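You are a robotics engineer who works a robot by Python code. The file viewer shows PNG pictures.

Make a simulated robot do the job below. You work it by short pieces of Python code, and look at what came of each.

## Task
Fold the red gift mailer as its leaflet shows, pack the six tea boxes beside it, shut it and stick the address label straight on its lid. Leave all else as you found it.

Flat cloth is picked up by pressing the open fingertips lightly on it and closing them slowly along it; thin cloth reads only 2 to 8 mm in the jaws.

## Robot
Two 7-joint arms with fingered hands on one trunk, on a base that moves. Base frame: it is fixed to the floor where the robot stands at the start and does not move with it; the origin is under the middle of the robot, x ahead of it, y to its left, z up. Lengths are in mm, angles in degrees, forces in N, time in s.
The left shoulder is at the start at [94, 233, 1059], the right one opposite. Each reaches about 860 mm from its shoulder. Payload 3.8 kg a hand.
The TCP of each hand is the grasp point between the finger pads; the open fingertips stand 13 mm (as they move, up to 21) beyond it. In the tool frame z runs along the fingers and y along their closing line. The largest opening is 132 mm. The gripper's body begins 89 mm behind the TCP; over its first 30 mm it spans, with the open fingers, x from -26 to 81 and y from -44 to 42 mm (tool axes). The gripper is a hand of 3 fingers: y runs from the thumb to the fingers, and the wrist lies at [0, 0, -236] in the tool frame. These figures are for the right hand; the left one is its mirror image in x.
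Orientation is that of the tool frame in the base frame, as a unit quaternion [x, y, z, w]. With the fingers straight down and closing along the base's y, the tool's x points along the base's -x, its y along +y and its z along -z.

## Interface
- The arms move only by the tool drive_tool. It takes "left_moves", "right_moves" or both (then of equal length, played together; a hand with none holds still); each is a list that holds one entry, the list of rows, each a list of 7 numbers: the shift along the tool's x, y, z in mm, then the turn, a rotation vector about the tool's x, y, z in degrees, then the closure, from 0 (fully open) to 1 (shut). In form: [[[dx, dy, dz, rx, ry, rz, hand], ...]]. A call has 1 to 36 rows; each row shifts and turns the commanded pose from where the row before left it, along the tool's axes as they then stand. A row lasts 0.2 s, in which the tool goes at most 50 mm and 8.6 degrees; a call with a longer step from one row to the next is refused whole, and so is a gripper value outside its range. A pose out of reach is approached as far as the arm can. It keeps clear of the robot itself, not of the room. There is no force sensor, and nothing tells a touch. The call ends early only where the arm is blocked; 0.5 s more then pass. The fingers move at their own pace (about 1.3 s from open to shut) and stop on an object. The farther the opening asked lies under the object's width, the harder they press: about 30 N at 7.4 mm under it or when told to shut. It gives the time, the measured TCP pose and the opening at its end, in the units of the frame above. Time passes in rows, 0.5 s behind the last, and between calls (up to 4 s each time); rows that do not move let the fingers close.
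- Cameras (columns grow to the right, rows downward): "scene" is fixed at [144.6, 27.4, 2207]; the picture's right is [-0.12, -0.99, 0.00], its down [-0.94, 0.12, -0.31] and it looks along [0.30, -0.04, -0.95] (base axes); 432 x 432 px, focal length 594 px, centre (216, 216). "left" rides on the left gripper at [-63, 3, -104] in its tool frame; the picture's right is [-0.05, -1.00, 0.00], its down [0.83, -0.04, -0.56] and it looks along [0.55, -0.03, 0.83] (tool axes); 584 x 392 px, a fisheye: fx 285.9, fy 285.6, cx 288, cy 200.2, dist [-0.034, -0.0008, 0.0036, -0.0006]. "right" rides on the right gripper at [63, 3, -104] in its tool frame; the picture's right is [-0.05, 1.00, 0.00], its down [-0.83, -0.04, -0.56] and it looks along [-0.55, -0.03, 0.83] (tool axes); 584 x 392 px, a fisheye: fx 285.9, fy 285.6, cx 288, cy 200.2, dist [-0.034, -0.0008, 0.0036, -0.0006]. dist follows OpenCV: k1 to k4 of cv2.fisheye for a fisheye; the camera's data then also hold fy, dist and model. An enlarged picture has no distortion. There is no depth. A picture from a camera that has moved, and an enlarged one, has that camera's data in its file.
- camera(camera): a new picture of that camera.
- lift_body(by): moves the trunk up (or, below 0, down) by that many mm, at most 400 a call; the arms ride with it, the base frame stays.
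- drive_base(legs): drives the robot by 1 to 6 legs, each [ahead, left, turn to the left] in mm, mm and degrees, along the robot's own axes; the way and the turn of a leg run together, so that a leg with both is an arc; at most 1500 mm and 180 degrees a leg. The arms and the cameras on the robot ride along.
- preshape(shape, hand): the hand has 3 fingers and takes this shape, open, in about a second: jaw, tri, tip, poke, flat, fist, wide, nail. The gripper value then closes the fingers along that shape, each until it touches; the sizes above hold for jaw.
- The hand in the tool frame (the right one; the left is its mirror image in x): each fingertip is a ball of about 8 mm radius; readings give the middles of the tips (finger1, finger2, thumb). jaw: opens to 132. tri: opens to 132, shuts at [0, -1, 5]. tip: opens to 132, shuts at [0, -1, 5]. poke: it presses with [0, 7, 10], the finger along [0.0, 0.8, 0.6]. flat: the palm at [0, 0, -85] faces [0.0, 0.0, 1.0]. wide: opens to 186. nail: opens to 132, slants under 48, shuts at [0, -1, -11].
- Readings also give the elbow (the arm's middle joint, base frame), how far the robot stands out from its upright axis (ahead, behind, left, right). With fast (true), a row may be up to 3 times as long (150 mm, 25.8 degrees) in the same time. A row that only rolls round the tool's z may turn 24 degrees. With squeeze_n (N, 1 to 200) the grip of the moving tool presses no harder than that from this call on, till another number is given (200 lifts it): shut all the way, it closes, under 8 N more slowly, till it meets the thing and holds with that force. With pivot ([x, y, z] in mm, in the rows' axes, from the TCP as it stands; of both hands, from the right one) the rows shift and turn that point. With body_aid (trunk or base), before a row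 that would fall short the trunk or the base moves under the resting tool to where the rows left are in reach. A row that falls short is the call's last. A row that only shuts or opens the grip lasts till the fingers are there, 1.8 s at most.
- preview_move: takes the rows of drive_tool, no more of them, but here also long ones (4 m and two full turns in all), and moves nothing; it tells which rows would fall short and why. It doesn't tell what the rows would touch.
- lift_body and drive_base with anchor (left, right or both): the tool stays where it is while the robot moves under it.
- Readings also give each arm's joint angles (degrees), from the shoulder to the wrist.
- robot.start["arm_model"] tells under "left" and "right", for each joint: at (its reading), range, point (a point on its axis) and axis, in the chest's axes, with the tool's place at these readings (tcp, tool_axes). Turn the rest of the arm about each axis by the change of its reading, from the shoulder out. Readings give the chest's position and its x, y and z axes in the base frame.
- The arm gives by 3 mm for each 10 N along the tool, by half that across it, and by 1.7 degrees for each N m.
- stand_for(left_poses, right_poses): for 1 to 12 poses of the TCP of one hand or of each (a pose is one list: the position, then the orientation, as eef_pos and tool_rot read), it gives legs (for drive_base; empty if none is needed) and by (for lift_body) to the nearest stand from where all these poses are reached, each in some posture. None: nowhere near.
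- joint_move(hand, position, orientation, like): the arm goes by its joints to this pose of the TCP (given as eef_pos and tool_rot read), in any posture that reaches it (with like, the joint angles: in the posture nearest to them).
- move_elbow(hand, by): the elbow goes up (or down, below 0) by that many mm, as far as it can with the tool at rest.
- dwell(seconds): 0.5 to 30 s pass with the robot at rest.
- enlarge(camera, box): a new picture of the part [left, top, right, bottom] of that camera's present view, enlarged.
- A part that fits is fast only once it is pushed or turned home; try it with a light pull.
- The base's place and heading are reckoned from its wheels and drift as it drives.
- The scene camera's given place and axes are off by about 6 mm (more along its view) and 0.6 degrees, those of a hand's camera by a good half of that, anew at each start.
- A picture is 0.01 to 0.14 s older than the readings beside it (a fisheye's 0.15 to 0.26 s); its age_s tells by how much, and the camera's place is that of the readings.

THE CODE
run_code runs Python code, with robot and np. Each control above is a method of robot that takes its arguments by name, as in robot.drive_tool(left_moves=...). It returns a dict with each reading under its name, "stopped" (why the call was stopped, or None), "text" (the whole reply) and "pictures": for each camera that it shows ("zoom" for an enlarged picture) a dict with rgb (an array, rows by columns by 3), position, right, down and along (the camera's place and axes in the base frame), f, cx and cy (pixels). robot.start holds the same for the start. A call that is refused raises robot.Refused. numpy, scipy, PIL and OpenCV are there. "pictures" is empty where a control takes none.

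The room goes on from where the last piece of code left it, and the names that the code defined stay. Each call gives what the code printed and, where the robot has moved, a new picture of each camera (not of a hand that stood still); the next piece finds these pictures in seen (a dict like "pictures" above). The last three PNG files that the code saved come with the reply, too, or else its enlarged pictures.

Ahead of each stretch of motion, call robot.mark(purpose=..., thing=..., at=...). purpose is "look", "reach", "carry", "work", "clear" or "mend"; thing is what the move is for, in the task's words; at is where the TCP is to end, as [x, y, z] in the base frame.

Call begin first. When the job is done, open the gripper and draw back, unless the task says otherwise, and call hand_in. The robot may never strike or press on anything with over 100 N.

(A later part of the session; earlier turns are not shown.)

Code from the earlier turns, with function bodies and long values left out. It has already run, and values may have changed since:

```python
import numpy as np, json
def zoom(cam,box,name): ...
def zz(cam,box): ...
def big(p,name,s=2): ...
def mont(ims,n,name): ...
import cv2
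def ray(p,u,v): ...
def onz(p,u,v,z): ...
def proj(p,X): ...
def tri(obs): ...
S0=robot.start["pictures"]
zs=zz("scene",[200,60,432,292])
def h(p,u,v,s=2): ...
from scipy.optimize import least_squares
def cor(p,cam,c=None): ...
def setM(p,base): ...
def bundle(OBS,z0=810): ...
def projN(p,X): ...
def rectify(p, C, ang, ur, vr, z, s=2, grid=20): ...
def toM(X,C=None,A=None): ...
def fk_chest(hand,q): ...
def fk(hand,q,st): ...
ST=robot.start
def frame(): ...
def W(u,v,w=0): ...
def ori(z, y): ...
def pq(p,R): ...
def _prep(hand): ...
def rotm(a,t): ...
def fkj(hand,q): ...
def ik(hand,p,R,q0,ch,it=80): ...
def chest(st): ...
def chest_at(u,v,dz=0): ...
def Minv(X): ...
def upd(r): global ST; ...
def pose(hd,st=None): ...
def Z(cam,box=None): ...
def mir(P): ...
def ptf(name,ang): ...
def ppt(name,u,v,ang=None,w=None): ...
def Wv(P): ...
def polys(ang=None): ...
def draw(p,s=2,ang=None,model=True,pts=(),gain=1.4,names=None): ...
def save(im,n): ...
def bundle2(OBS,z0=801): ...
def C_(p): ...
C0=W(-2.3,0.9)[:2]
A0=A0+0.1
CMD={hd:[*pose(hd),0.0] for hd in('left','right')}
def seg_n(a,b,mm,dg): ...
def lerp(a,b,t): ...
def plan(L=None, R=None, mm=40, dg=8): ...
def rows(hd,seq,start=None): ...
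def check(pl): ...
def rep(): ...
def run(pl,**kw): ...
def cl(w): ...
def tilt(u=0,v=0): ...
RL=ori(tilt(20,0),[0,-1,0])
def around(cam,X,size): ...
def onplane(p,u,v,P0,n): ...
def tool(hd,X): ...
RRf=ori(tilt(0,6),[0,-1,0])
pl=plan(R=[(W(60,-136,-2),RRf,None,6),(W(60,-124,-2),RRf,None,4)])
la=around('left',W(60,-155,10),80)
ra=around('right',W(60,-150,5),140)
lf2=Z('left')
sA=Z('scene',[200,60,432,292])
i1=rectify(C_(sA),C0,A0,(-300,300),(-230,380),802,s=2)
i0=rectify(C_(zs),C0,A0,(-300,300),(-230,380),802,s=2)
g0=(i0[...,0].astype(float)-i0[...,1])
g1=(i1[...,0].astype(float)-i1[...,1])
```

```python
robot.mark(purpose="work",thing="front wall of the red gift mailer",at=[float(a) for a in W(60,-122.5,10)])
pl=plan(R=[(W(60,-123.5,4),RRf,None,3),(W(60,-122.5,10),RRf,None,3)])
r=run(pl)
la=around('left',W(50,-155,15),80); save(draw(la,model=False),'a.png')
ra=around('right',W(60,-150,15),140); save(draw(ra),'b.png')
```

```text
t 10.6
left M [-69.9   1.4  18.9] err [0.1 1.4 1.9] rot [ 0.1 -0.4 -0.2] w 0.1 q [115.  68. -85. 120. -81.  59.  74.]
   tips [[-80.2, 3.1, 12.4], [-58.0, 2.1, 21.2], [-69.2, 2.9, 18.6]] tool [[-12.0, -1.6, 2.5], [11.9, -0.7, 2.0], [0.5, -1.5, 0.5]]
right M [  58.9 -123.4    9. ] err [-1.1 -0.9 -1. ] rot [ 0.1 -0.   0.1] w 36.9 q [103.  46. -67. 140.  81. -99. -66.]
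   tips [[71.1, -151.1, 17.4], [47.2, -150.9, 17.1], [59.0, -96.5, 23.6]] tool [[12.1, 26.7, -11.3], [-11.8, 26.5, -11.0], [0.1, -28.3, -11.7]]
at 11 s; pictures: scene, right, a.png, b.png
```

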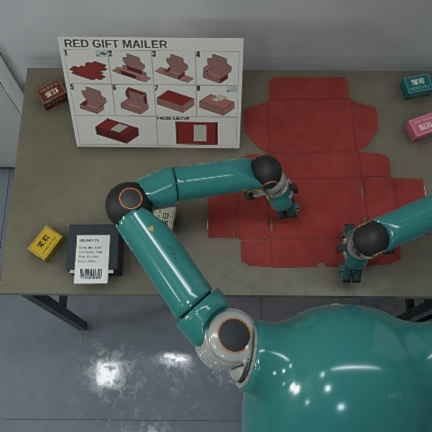

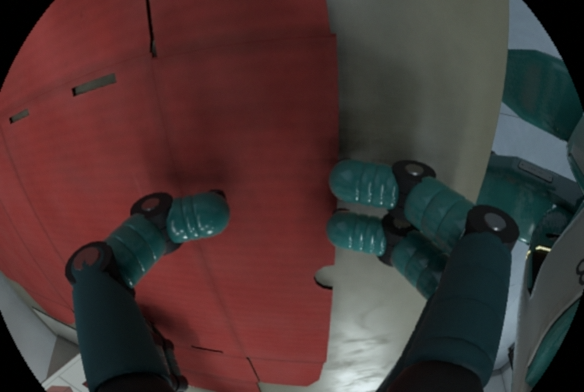

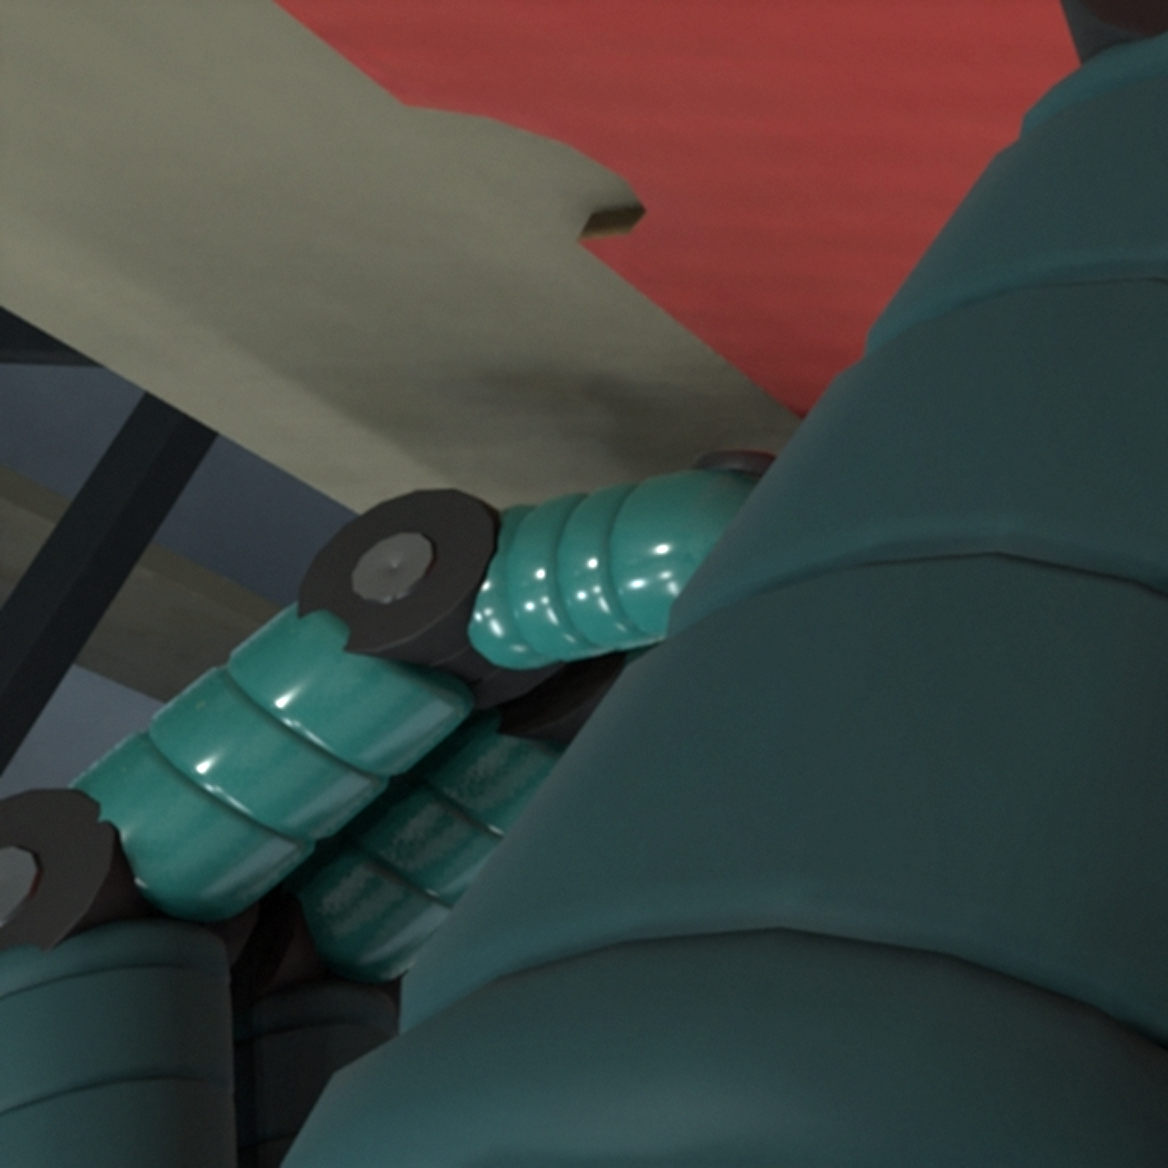

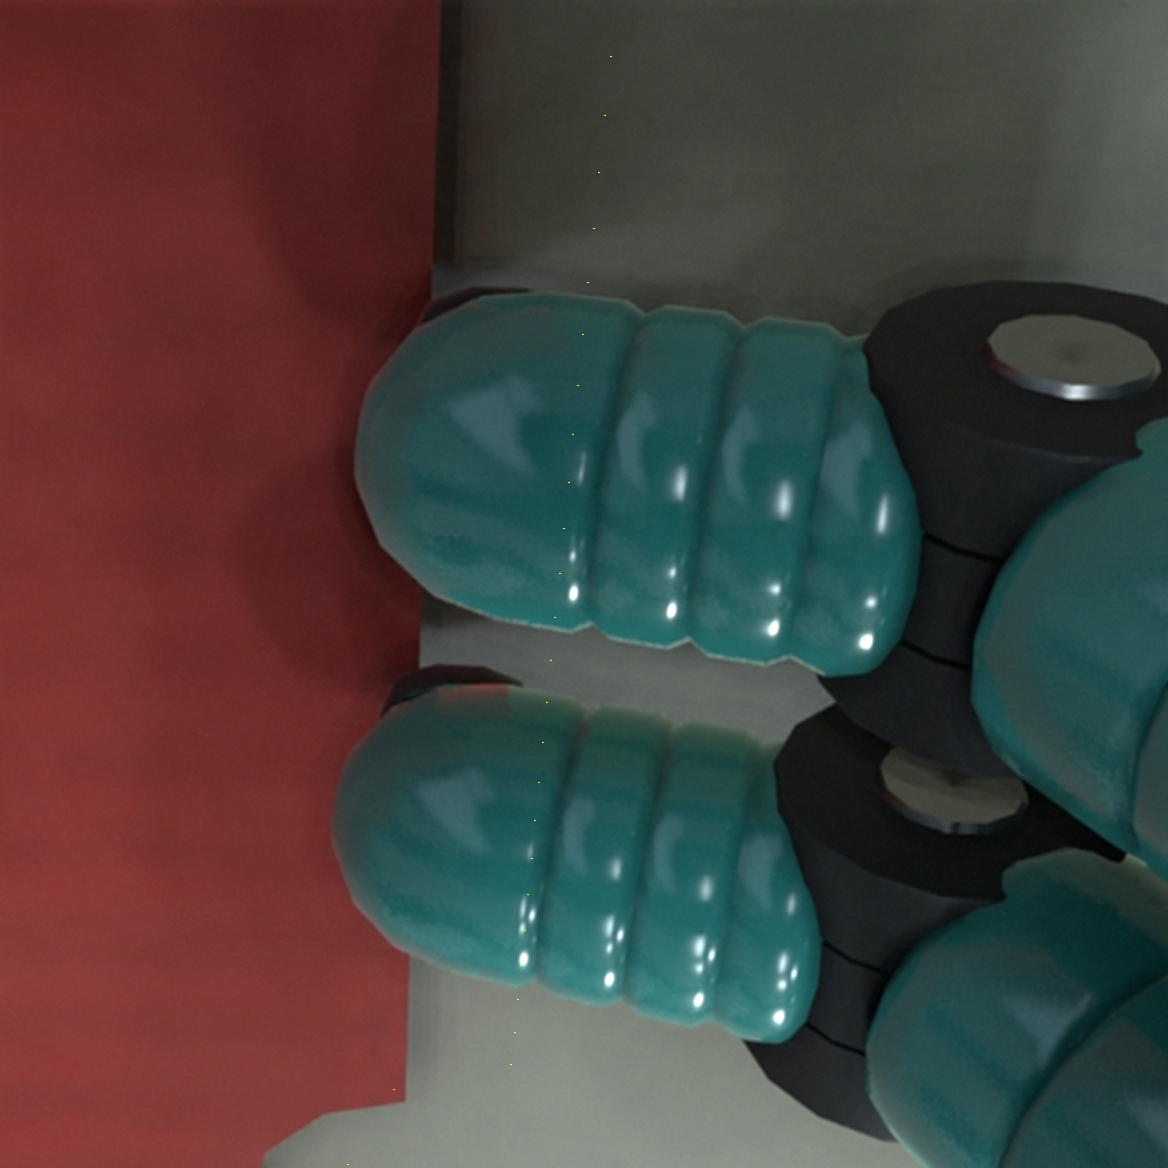

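```python
from scipy.ndimage import map_coordinates,gaussian_filter
def redness(p):
    a=p['rgb'].astype(float); return gaussian_filter((a[...,0]-a[...,1])/(a[...,0]+a[...,1]+10),0.7)
FLAT=[((-275,-73),(-275,-58),(-1,0)),((-275,-24),(-275,24),(-1,0)),((-275,58),(-275,73),(-1,0)),((-270,-73.7),(-210,-75.8),(0,-1)),((-270,73.7),(-210,75.8),(0,1)),
((-196,-88),(-196,-130),(-1,0)),((-196,88),(-196,130),(-1,0)),((-118,-153),(-14,-153),(0,-1)),((-177,224),(-177,274),(-1,0)),((-108,312),(-108,352),(-1,0)),((-85,374),(0,374),(0,1)),((-170,147.1),(-130,149.5),(0,1))]
FLAT=FLAT+[((-a[0],a[1]),(-b[0],b[1]),(-n[0],n[1])) for a,b,n in FLAT]
def fitflat(pics,edges=FLAT,w=3,rng=12,apply=True):
    global C0,A0
    c0,a0=C0.copy(),A0
    for it in range(3):
        A=[];B=[]
        for p in pics:
            q=C_(p);rd=redness(p)
            for a,b,n in edges:
                a,b,n=map(lambda t:np.array(t,float),(a,b,n))
                for t in np.linspace(0,1,max(2,int(np.linalg.norm(b-a)/6))):
                    m=a+t*(b-a); s=np.arange(-rng,rng,0.25); P=np.c_[m+s[:,None]*n,np.full(len(s),w)]
                    px=projN(q,Wv(P))
                    if not np.isfinite(px).all() or px.min()<1 or px[:,0].max()>rd.shape[1]-2 or px[:,1].max()>rd.shape[0]-2: continue
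                    v=map_coordinates(rd,[px[:,1],px[:,0]],order=1)
                    if v[:6].mean()<0.25 or not(-0.04<v[-6:].mean()<0.1): continue
                    th=(v[:6].mean()+v[-6:].mean())/2; k=np.where(v>th)[0].max()
                    A.append([n[0],n[1],-n[0]*m[1]+n[1]*m[0],1]);B.append(s[k]+0.125)
        A=np.array(A);B=np.array(B)
        x=least_squares(lambda x:np.r_[A@x-B,x[3]*1.0],np.zeros(4),loss='soft_l1',f_scale=0.7).x
        C0=W(x[0],x[1])[:2];A0=A0+np.degrees(x[2]); rng=max(5,rng*0.6)
    print('n',len(B),'rms',np.std(A@x-B).round(2),'grow',x[3].round(2),'C0',C0.round(1),'A0',round(A0,2),'moved',(frame().T[:2,:2]@(C0-c0)).round(1),round(A0-a0,2))
    if not apply: C0,A0=c0,a0
fitflat([zs],apply=False)
sA=Z('scene',[200,60,432,292]); fitflat([sA])
rf=Z('right');lf=Z('left')
save(draw(rf),'a.png');save(draw(lf),'b.png'); rep()
for u in(-30,20,60):
    print(u,ik('right',W(u,-128,8),ori(tilt(0,22),[0,-1,0]),ST['right_joint angles'],chest(ST))[:3])
```

```text
n 161 rms 0.43 grow 0.35 C0 [ 595.2 -283.9] A0 -6.96 moved [-0.8 -0.2] -0.02
n 139 rms 0.4 grow 0.3 C0 [ 600.5 -283.4] A0 -5.73 moved [-1.7  5. ] 1.21
left M [-68.1  -2.1  18.9] err [0.2 1.4 1.9] rot [ 0.1 -0.4 -0.2] w 0.1 q [115.  68. -85. 120. -81.  59.  74.]
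   tips [[-78.4, -0.2, 12.4], [-56.2, -1.7, 21.2], [-67.4, -0.6, 18.6]] tool [[-12.0, -1.6, 2.5], [11.9, -0.7, 2.0], [0.5, -1.5, 0.5]]
right M [  58.1 -129.5    9. ] err [-1.1 -0.8 -1. ] rot [ 0.1 -0.   0.1] w 36.9 q [103.  46. -67. 140.  81. -99. -66.]
   tips [[69.6, -157.5, 17.4], [45.7, -156.8, 17.1], [58.7, -102.6, 23.6]] tool [[12.1, 26.7, -11.3], [-11.8, 26.5, -11.0], [0.1, -28.3, -11.7]]
-30 (array([129.12375162,  26.91330001, -90.14952495, 134.15106125,
        72.76477121, -87.97597187, -44.19356346]), np.float64(0.005007286728967245), np.float64(9.848938749718144))
20 (array([126.83011278,  35.43584441, -91.1567108 , 142.79978778,
        70.06006396, -88.69377064, -44.27492643]), np.float64(0.005695567396171904), np.float64(1.2002122241227937))
60 (array([  97.73656272,   36.47008527,  -67.26869221,  144.        ,
         63.92141648, -115.        ,  -60.35275313]), np.float64(19.06182999903891), np.float64(0.0))
at 11 s; pictures: a.png, b.png
```

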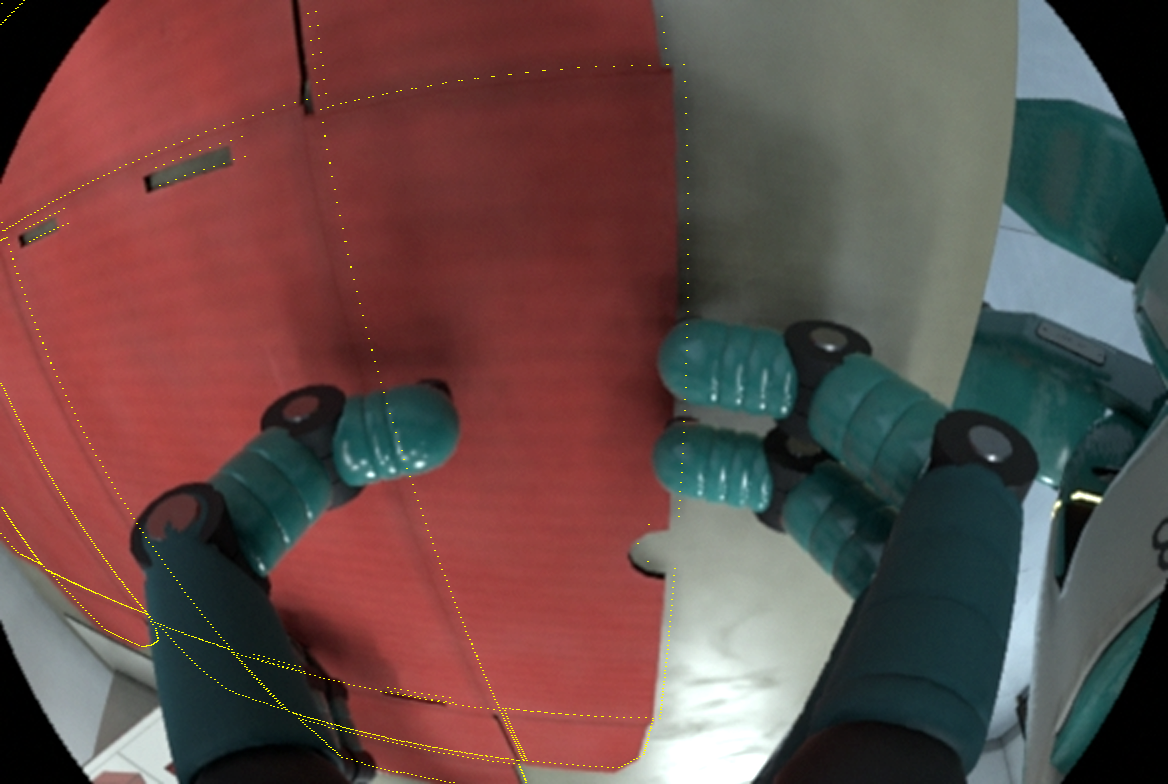

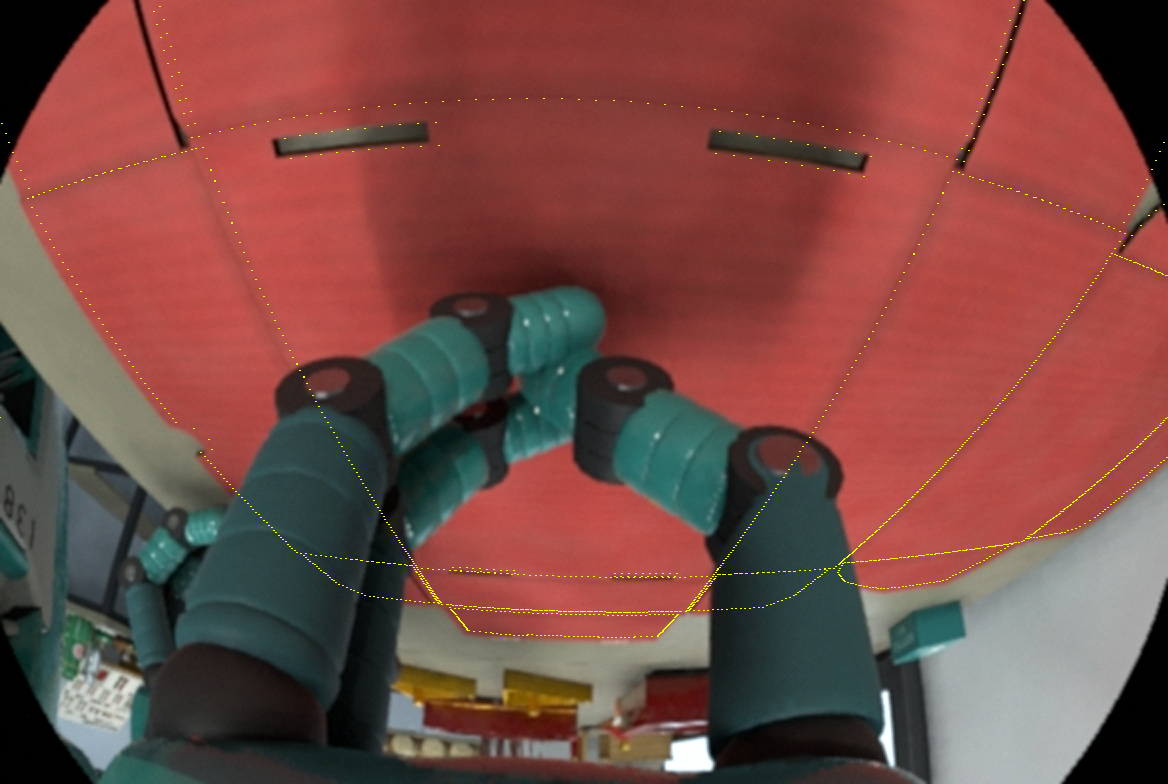

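```python
def at(P,R,off): return W(*P)-R@np.array(off,float)
FO=(0,27,-11)
RRf=ori(tilt(0,22),[0,-1,0])
Lp=CMD['left'][0]+[0,0,-2.5]
robot.mark(purpose="mend",thing="front wall of the red gift mailer",at=[float(a) for a in at((-30,-155.5,8.5),RRf,FO)])
pl=plan(L=[(Lp,None,None),None,None],R=[(at((-30,-166,15),RRf,FO),RRf,None,25),(at((-30,-164,8.5),RRf,FO),RRf,None,4),(at((-30,-155.5,8.5),RRf,FO),RRf,None,3)])
check(pl); r=run(pl)
la=around('left',W(-40,-155,10),70); save(draw(la,model=False),'a.png')
ra=around('right',W(-30,-152,5),120); save(draw(ra),'b.png')
```

```text
left 9 rows; ik err 0.0 margin 24 q [109.  67. -78. 120. -84.  63.  76.] elbow [-432.  -91.  277.]
right 9 rows; ik err 0.0 margin 4 q [134.  27. -94. 134.  74. -83. -43.] elbow [192. -50. 342.]
every row is in reach
left fingertips at the last pose, as now bent (base frame): [[608.0, -205.0, 809.0], [604.0, -227.0, 817.0], [606.0, -215.0, 815.0]]
right fingertips at the last pose, as now bent (base frame): [[447.0, -248.0, 808.0], [450.0, -225.0, 809.0], [499.0, -242.0, 830.0]]
t 12.8
left M [-69.   -2.9  18.3] err [-0.8  0.6  3.8] rot [ 0.3 -0.4 -0.2] w 0.1 q [115.  69. -85. 120. -81.  59.  74.]
   tips [[-80.1, 0.7, 13.0], [-57.1, -2.5, 20.6], [-68.8, -2.7, 18.1]] tool [[-12.3, -3.3, 1.1], [11.9, -0.7, 2.0], [0.1, -0.2, 0.3]]
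right M [ -30.4 -128.9    8.9] err [-0.4 -2.5  0.5] rot [-0.3 -0.2 -0. ] w 38.0 q [121.  27. -83. 134.  71. -97. -48.]
   tips [[-18.2, -159.2, 8.7], [-42.3, -159.6, 8.4], [-30.4, -106.9, 30.2]] tool [[12.2, 28.3, -11.0], [-11.9, 28.7, -10.9], [0.1, -28.3, -11.7]]
at 13 s; pictures: scene, right, a.png, b.png
```

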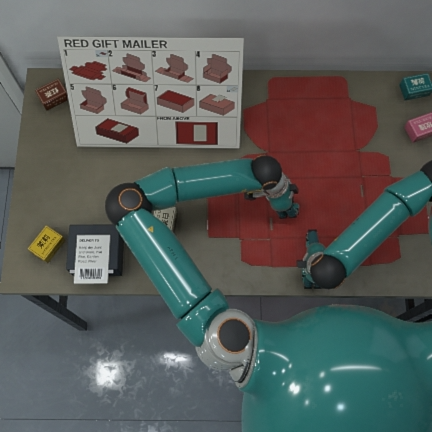

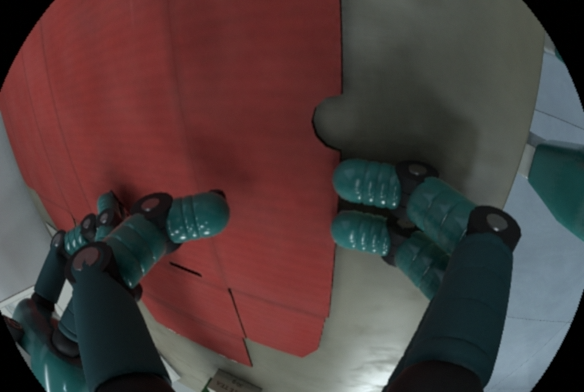

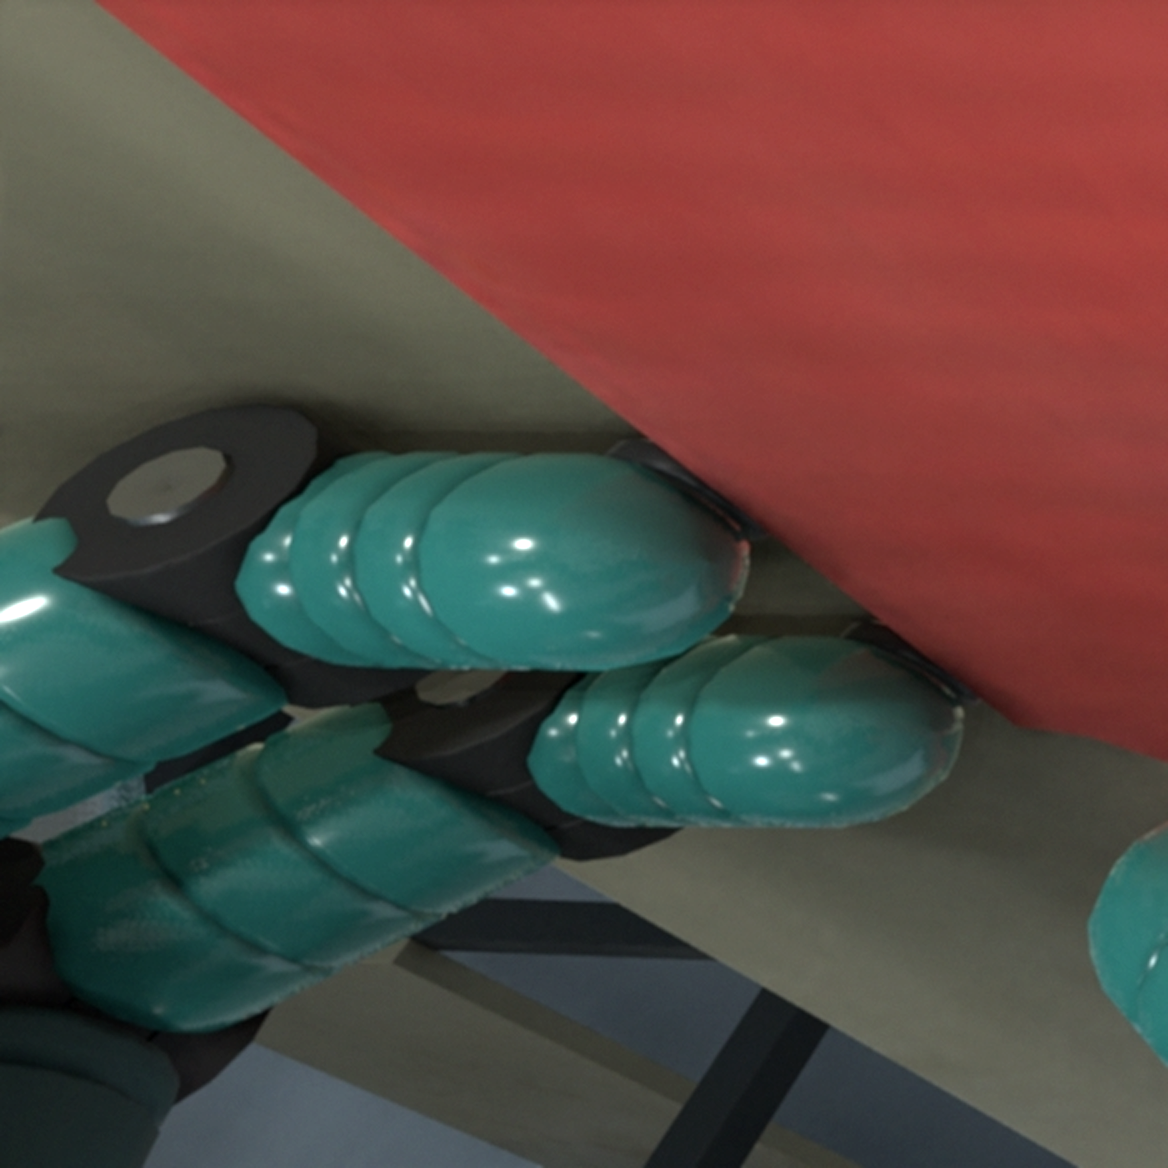

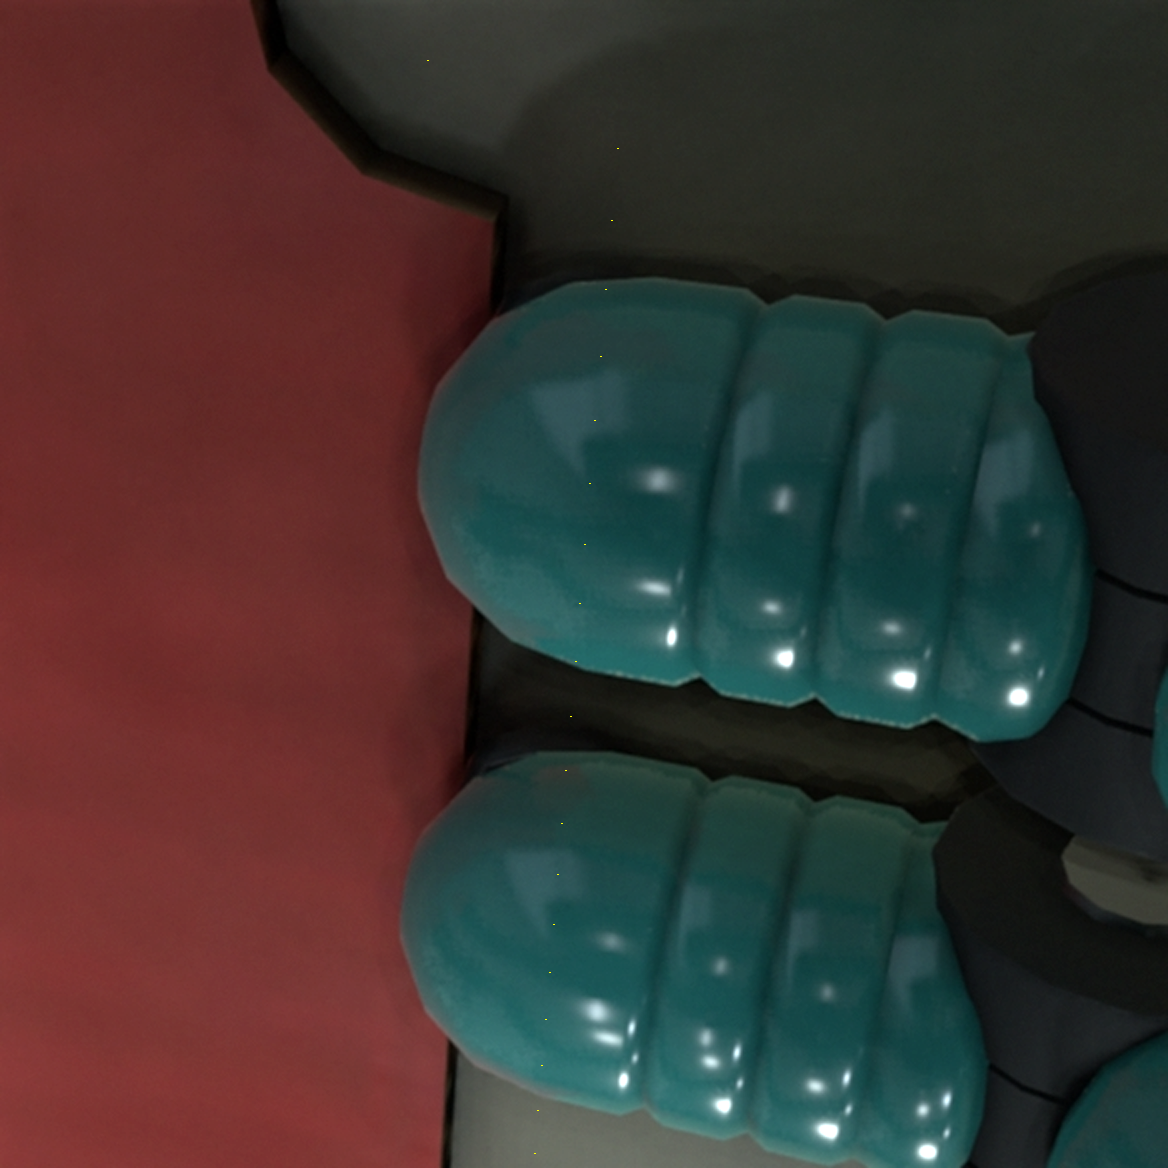

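```python
robot.mark(purpose="work",thing="front wall of the red gift mailer",at=[float(a) for a in at((-30,-154,22),RRf,FO)])
pl=plan(R=[(at((-30,-155.2,15),RRf,FO),RRf,None,3),(at((-30,-154,22),RRf,FO),RRf,None,3)])
r=run(pl)
la=around('left',W(-40,-155,15),70); save(draw(la,model=False),'a.png')
ra=around('right',W(-30,-152,15),120); save(draw(ra,s=1),'b.png')
```

```text
t 14.3
left M [-69.   -2.6  18.1] err [-0.8  0.9  3.6] rot [ 0.3 -0.4 -0.2] w 0.1 q [115.  68. -85. 120. -81.  59.  74.]
   tips [[-80.0, 1.7, 12.6], [-57.2, -2.2, 20.4], [-68.8, -2.4, 17.9]] tool [[-12.3, -4.0, 1.3], [11.9, -0.7, 2.0], [0.1, -0.2, 0.3]]
right M [ -30.8 -125.9   20.9] err [-0.8 -1.  -1. ] rot [-0.  -0.1 -0.2] w 38.0 q [123.  27. -81. 134.  73. -98. -48.]
   tips [[-18.7, -154.4, 21.6], [-42.8, -155.3, 21.3], [-30.7, -104.0, 42.3]] tool [[12.2, 26.2, -11.3], [-11.9, 27.1, -11.4], [0.1, -28.3, -11.7]]
at 14 s; pictures: scene, right, a.png, b.png
```

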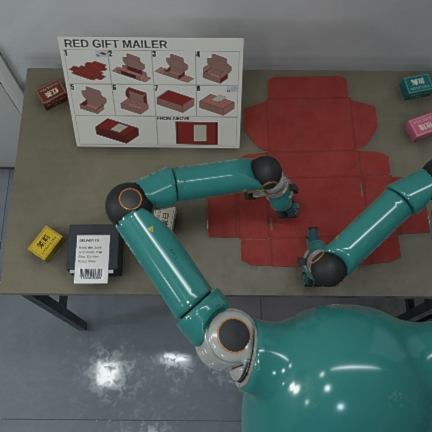

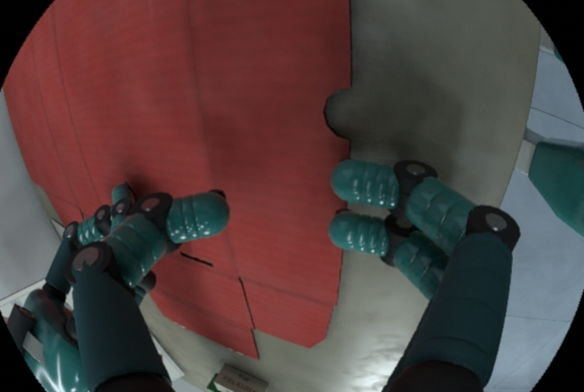

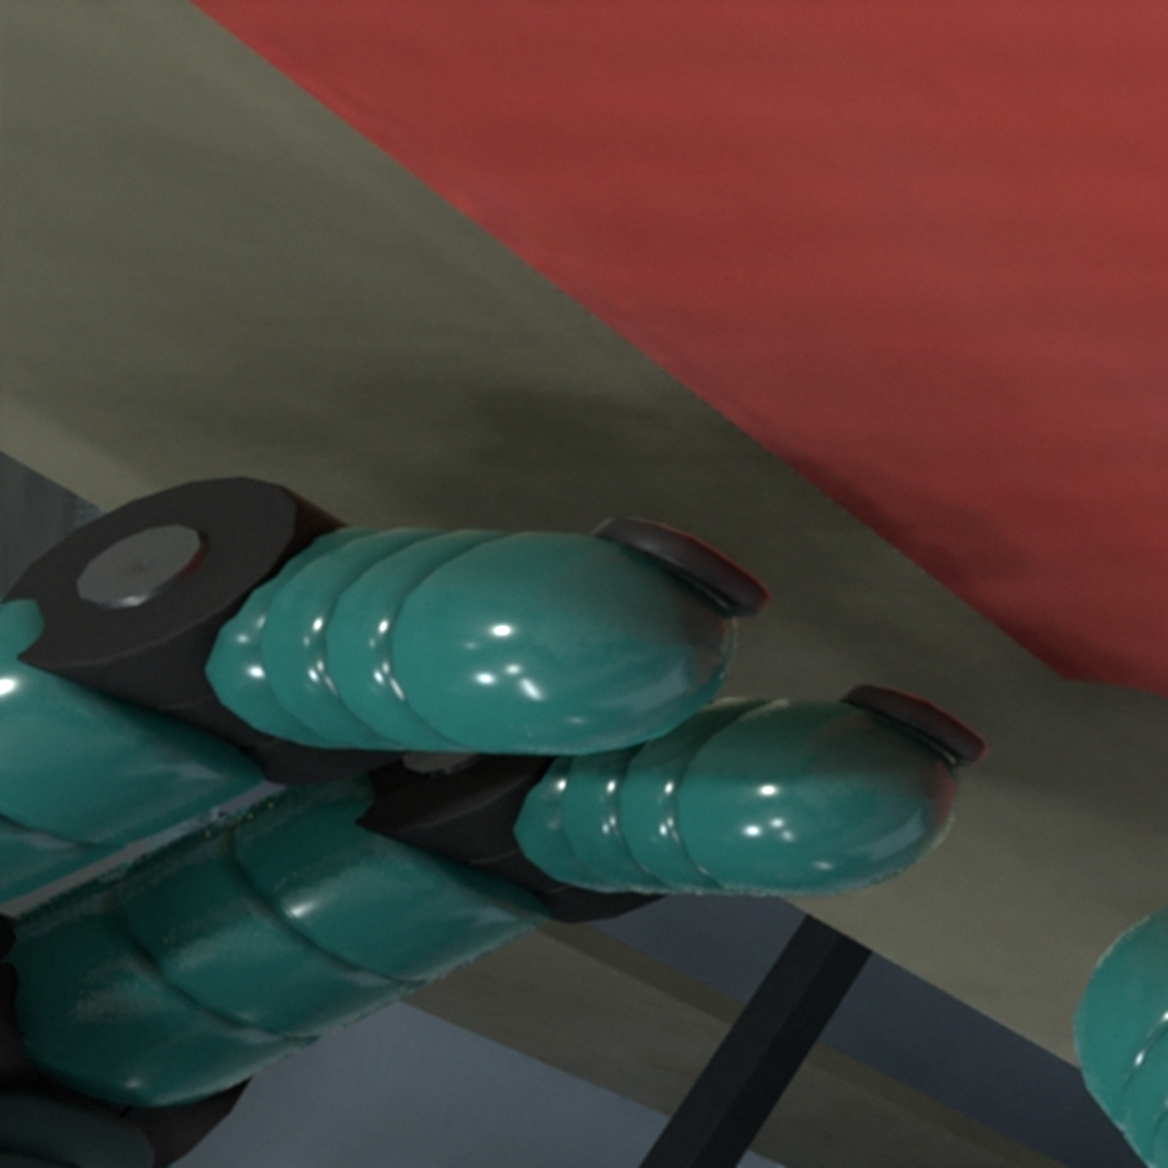

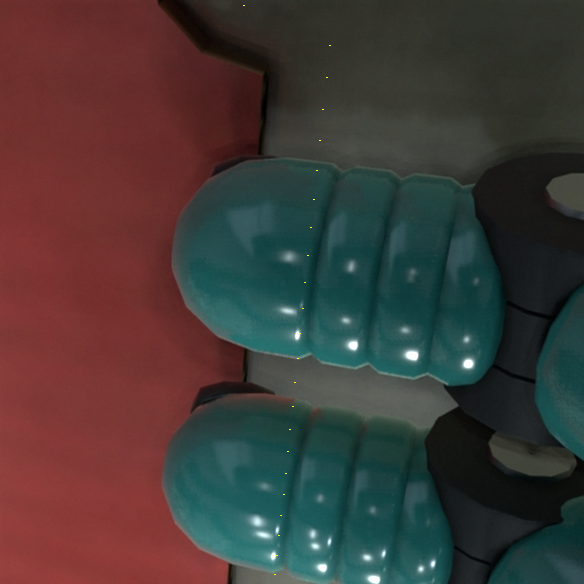

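```python
pr,Rr_=pose('right'); tp=np.array(ST['right_fingertips'])
for nm,(u,v,xo) in {'nail front bot':(700,541,-11.9),'nail front top':(688,568,-11.9),'dip':(140,565,-22),'tip':(725,650,-11.9),'n1 front bot':(930,710,12.2),'n1 front top':(920,732,12.2)}.items():
    X=onplane(*h(C_(la),u,v),pr+Rr_[:,0]*xo,Rr_[:,0]); print(nm,tool('right',X).round(1),Minv(X).round(1))
im=draw(la,model=False); q=C_(la)
for t in tp[:2]:
    c=pr+Rr_@t; d=c-q['position']; d/=np.linalg.norm(d); e1=np.cross(d,[0,0,1]);e1/=np.linalg.norm(e1);e2=np.cross(d,e1)
    for a in np.linspace(0,6.28,60):
        px=(projN(q,c+8*(np.cos(a)*e1+np.sin(a)*e2))+.5)*2; cv2.circle(im,(int(px[0]),int(px[1])),1,(255,255,0),-1)
save(im,'a.png')
lz=around('left',pr+Rr_@tp[2],50); save(draw(lz,model=False),'b.png')
rz=around('right',W(-78,0,10),60); save(draw(rz,model=False),'c.png')
```

```text
nail front bot [-11.9  28.1  -3.2] [ -42.8 -153.1   13.3]
nail front top [-11.9  26.6  -5.2] [ -42.8 -152.5   15.8]
dip [-22.   45.1 -20.9] [ -53.  -175.5   23.4]
tip [-11.9  17.5  -9. ] [ -42.8 -145.4   22.7]
n1 front bot [12.2 28.5 -3.6] [ -18.7 -153.7   13.6]
n1 front top [12.2 27.3 -5.4] [ -18.7 -153.3   15.7]
at 14 s; pictures: a.png, b.png, c.png
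```

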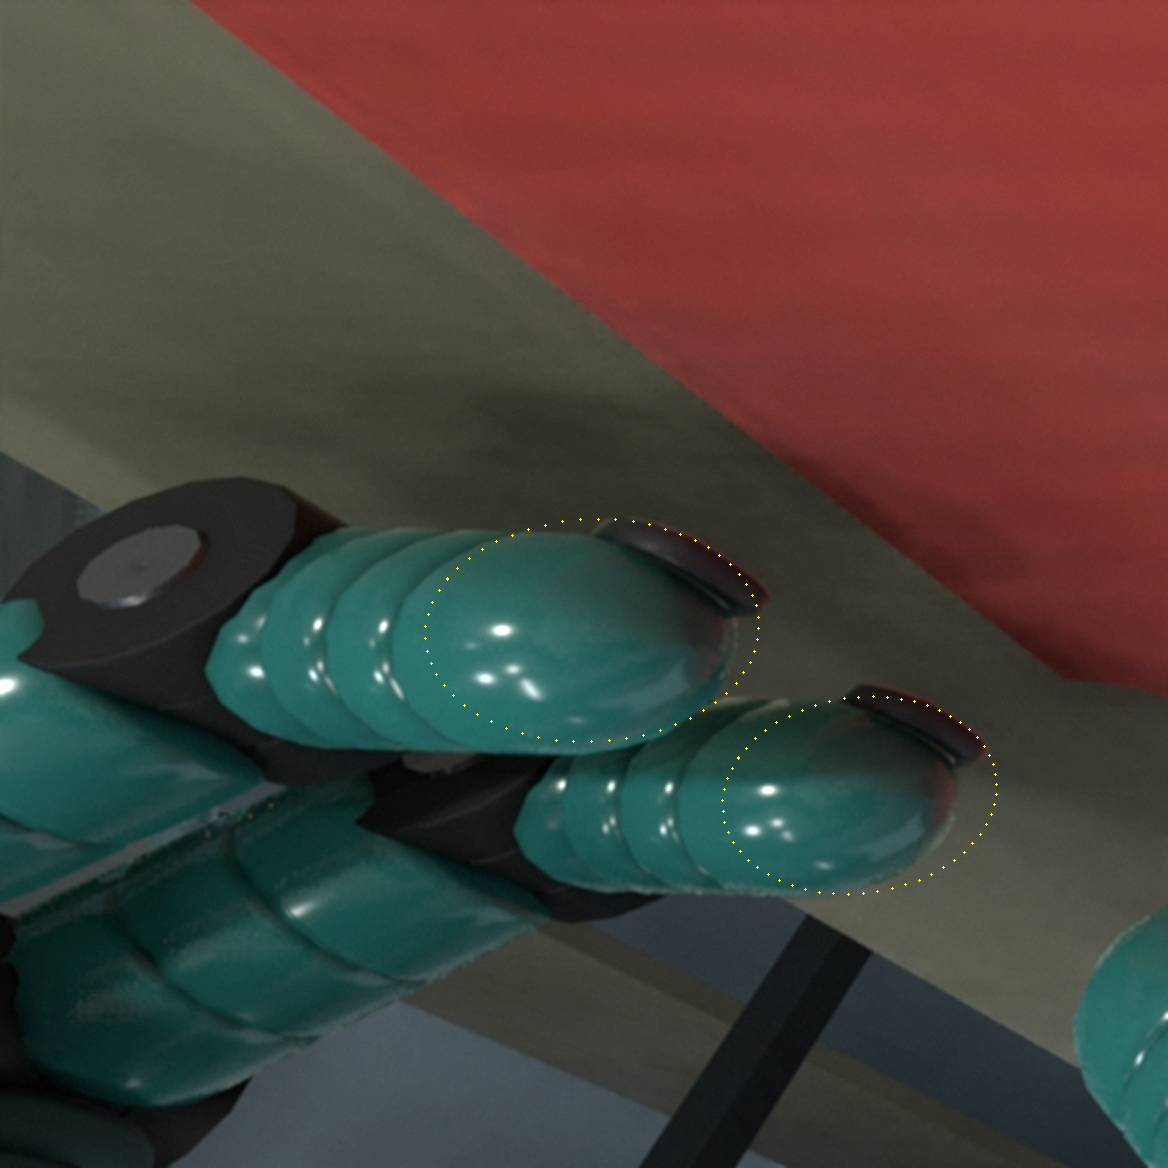

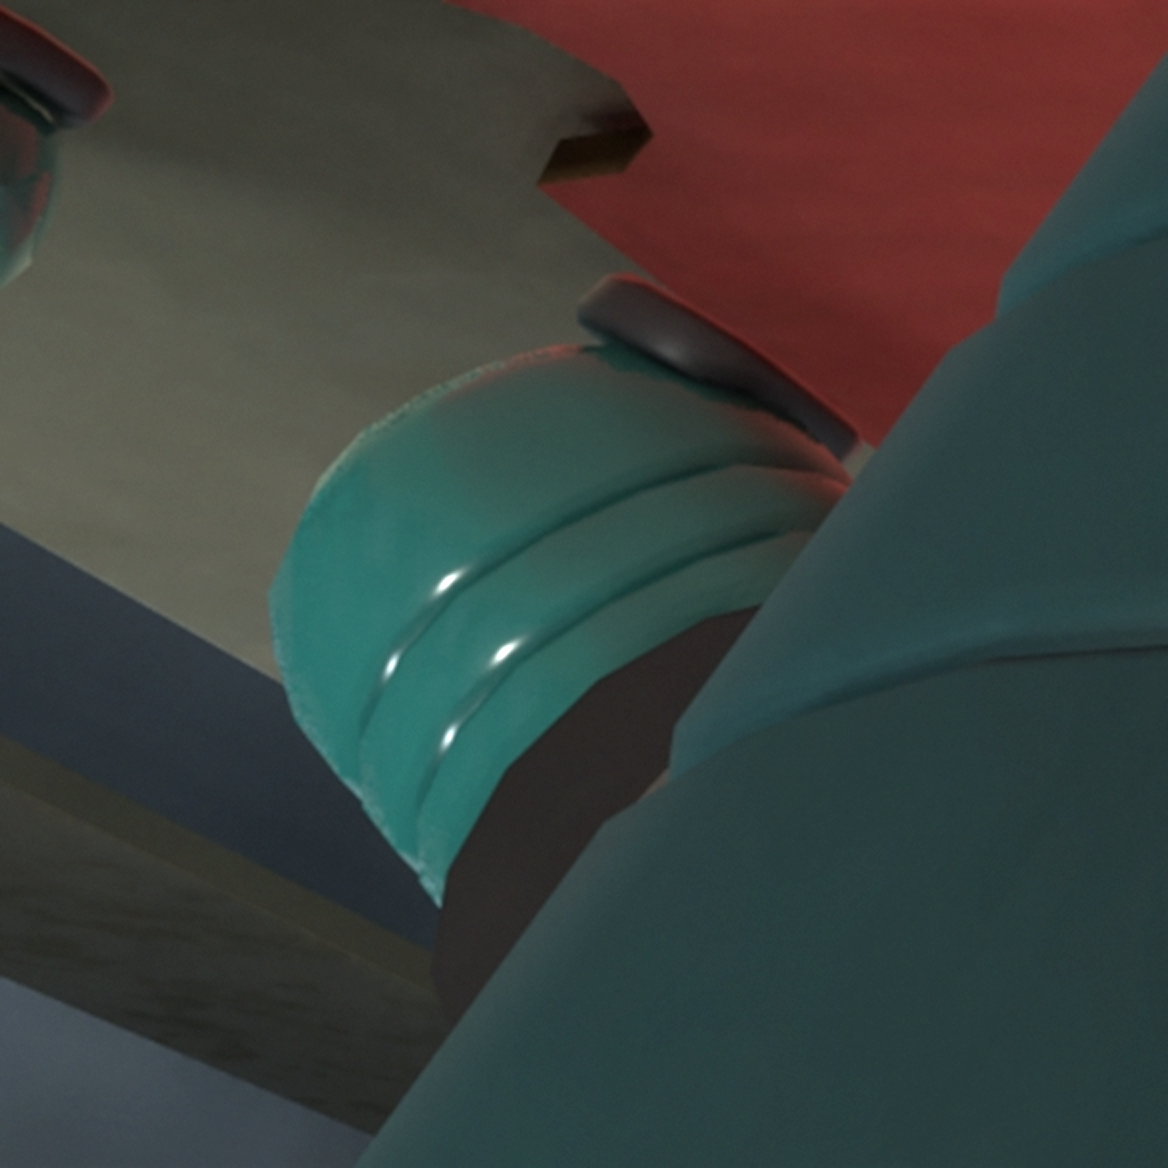

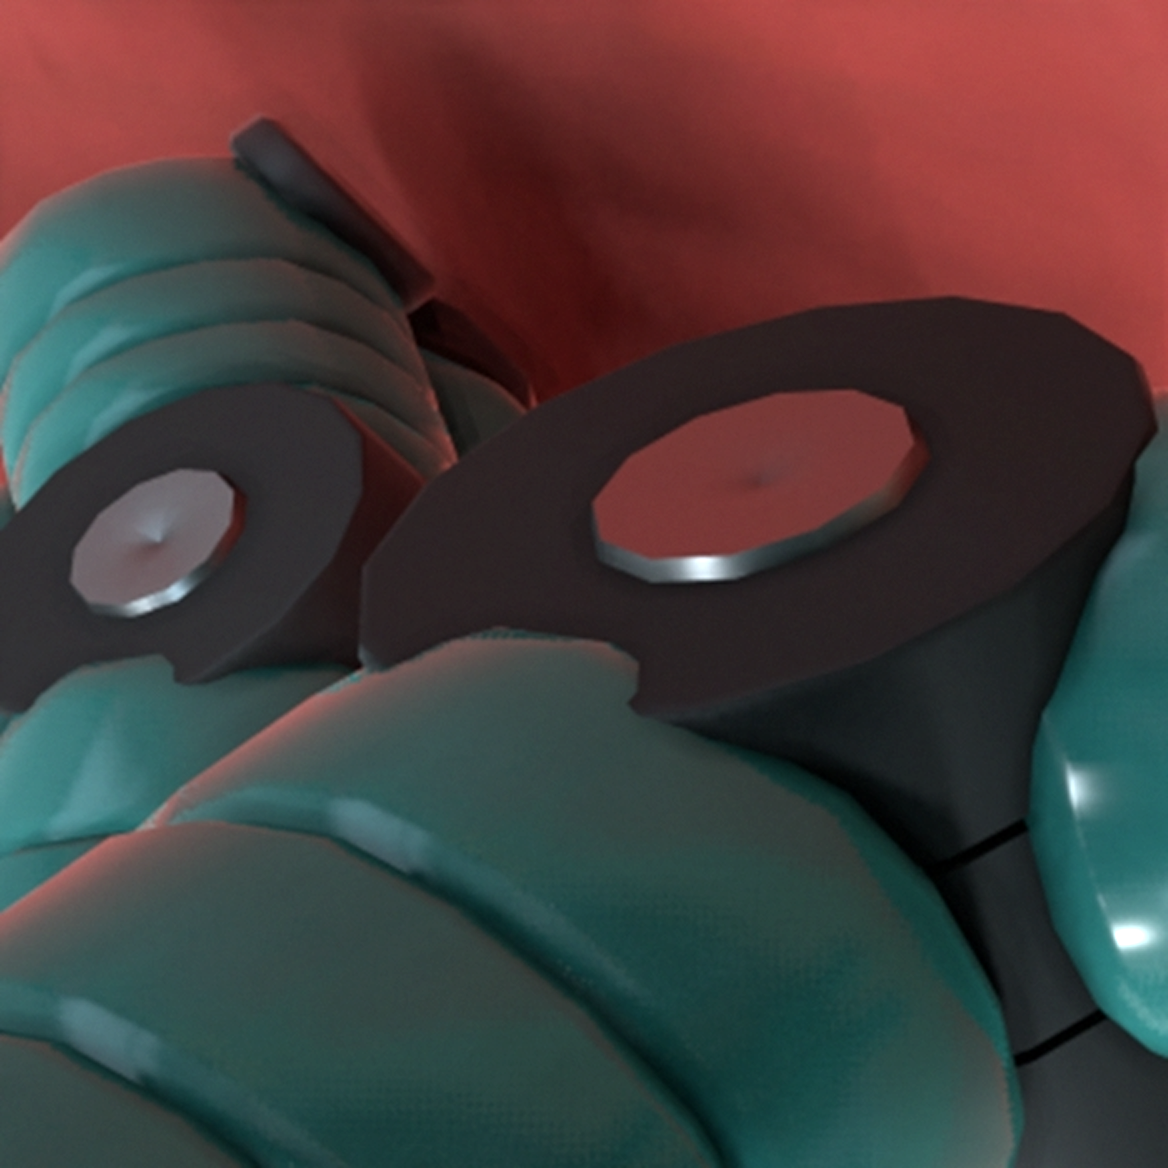

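```python
p0,R0=pose('right',robot.start); q=cor(S0['right'],'right')
for nm,(u,v,xo) in {'f1 dip':(459,167,21),'f1 pip':(485,217,22),'th dip':(104,204,9),'th pip':(92,252,10)}.items():
    X=onplane(q,u,v,p0+R0[:,0]*xo,R0[:,0]); print(nm,(R0.T@(X-p0)).round(1))
lf=Z('left'); pl_,Rl_=pose('left')
for nm,(u,v,xo) in {'f1 dip':(234,153,-21),'f1 pip':(162,191,-22),'th dip':(312,188,-9),'th pip':(393,229,-10)}.items():
    X=onplane(C_(lf),u,v,pl_+Rl_[:,0]*xo,Rl_[:,0]); print('L',nm,tool('left',X).round(1))
sA=Z('scene',[200,60,432,292]); fitflat([sA])
sE=Z('scene',[180,230,300,350]); save(draw(sE),'a.png')
rf=Z('right'); save(draw(rf),'b.png')
rz=around('right',pose('left')[0]-Rl_[:,2]*110,170); save(draw(rz,model=False),'c.png')
```

```text
f1 dip [ 21.   62.4 -22.7]
f1 pip [ 22.   54.2 -52.4]
th dip [  9.  -75.3 -18.3]
th pip [ 10.  -61.8 -48.2]
L f1 dip [-21.   16.3 -14.6]
L f1 pip [-22.   32.6 -43.2]
L th dip [ -9.  -12.5 -16.4]
L th pip [-10.  -36.9 -40.5]
n 138 rms 0.43 grow 0.4 C0 [ 603.2 -283.3] A0 -5.37 moved [-0.3  2.7] 0.35
at 14 s; pictures: a.png, b.png, c.png
```

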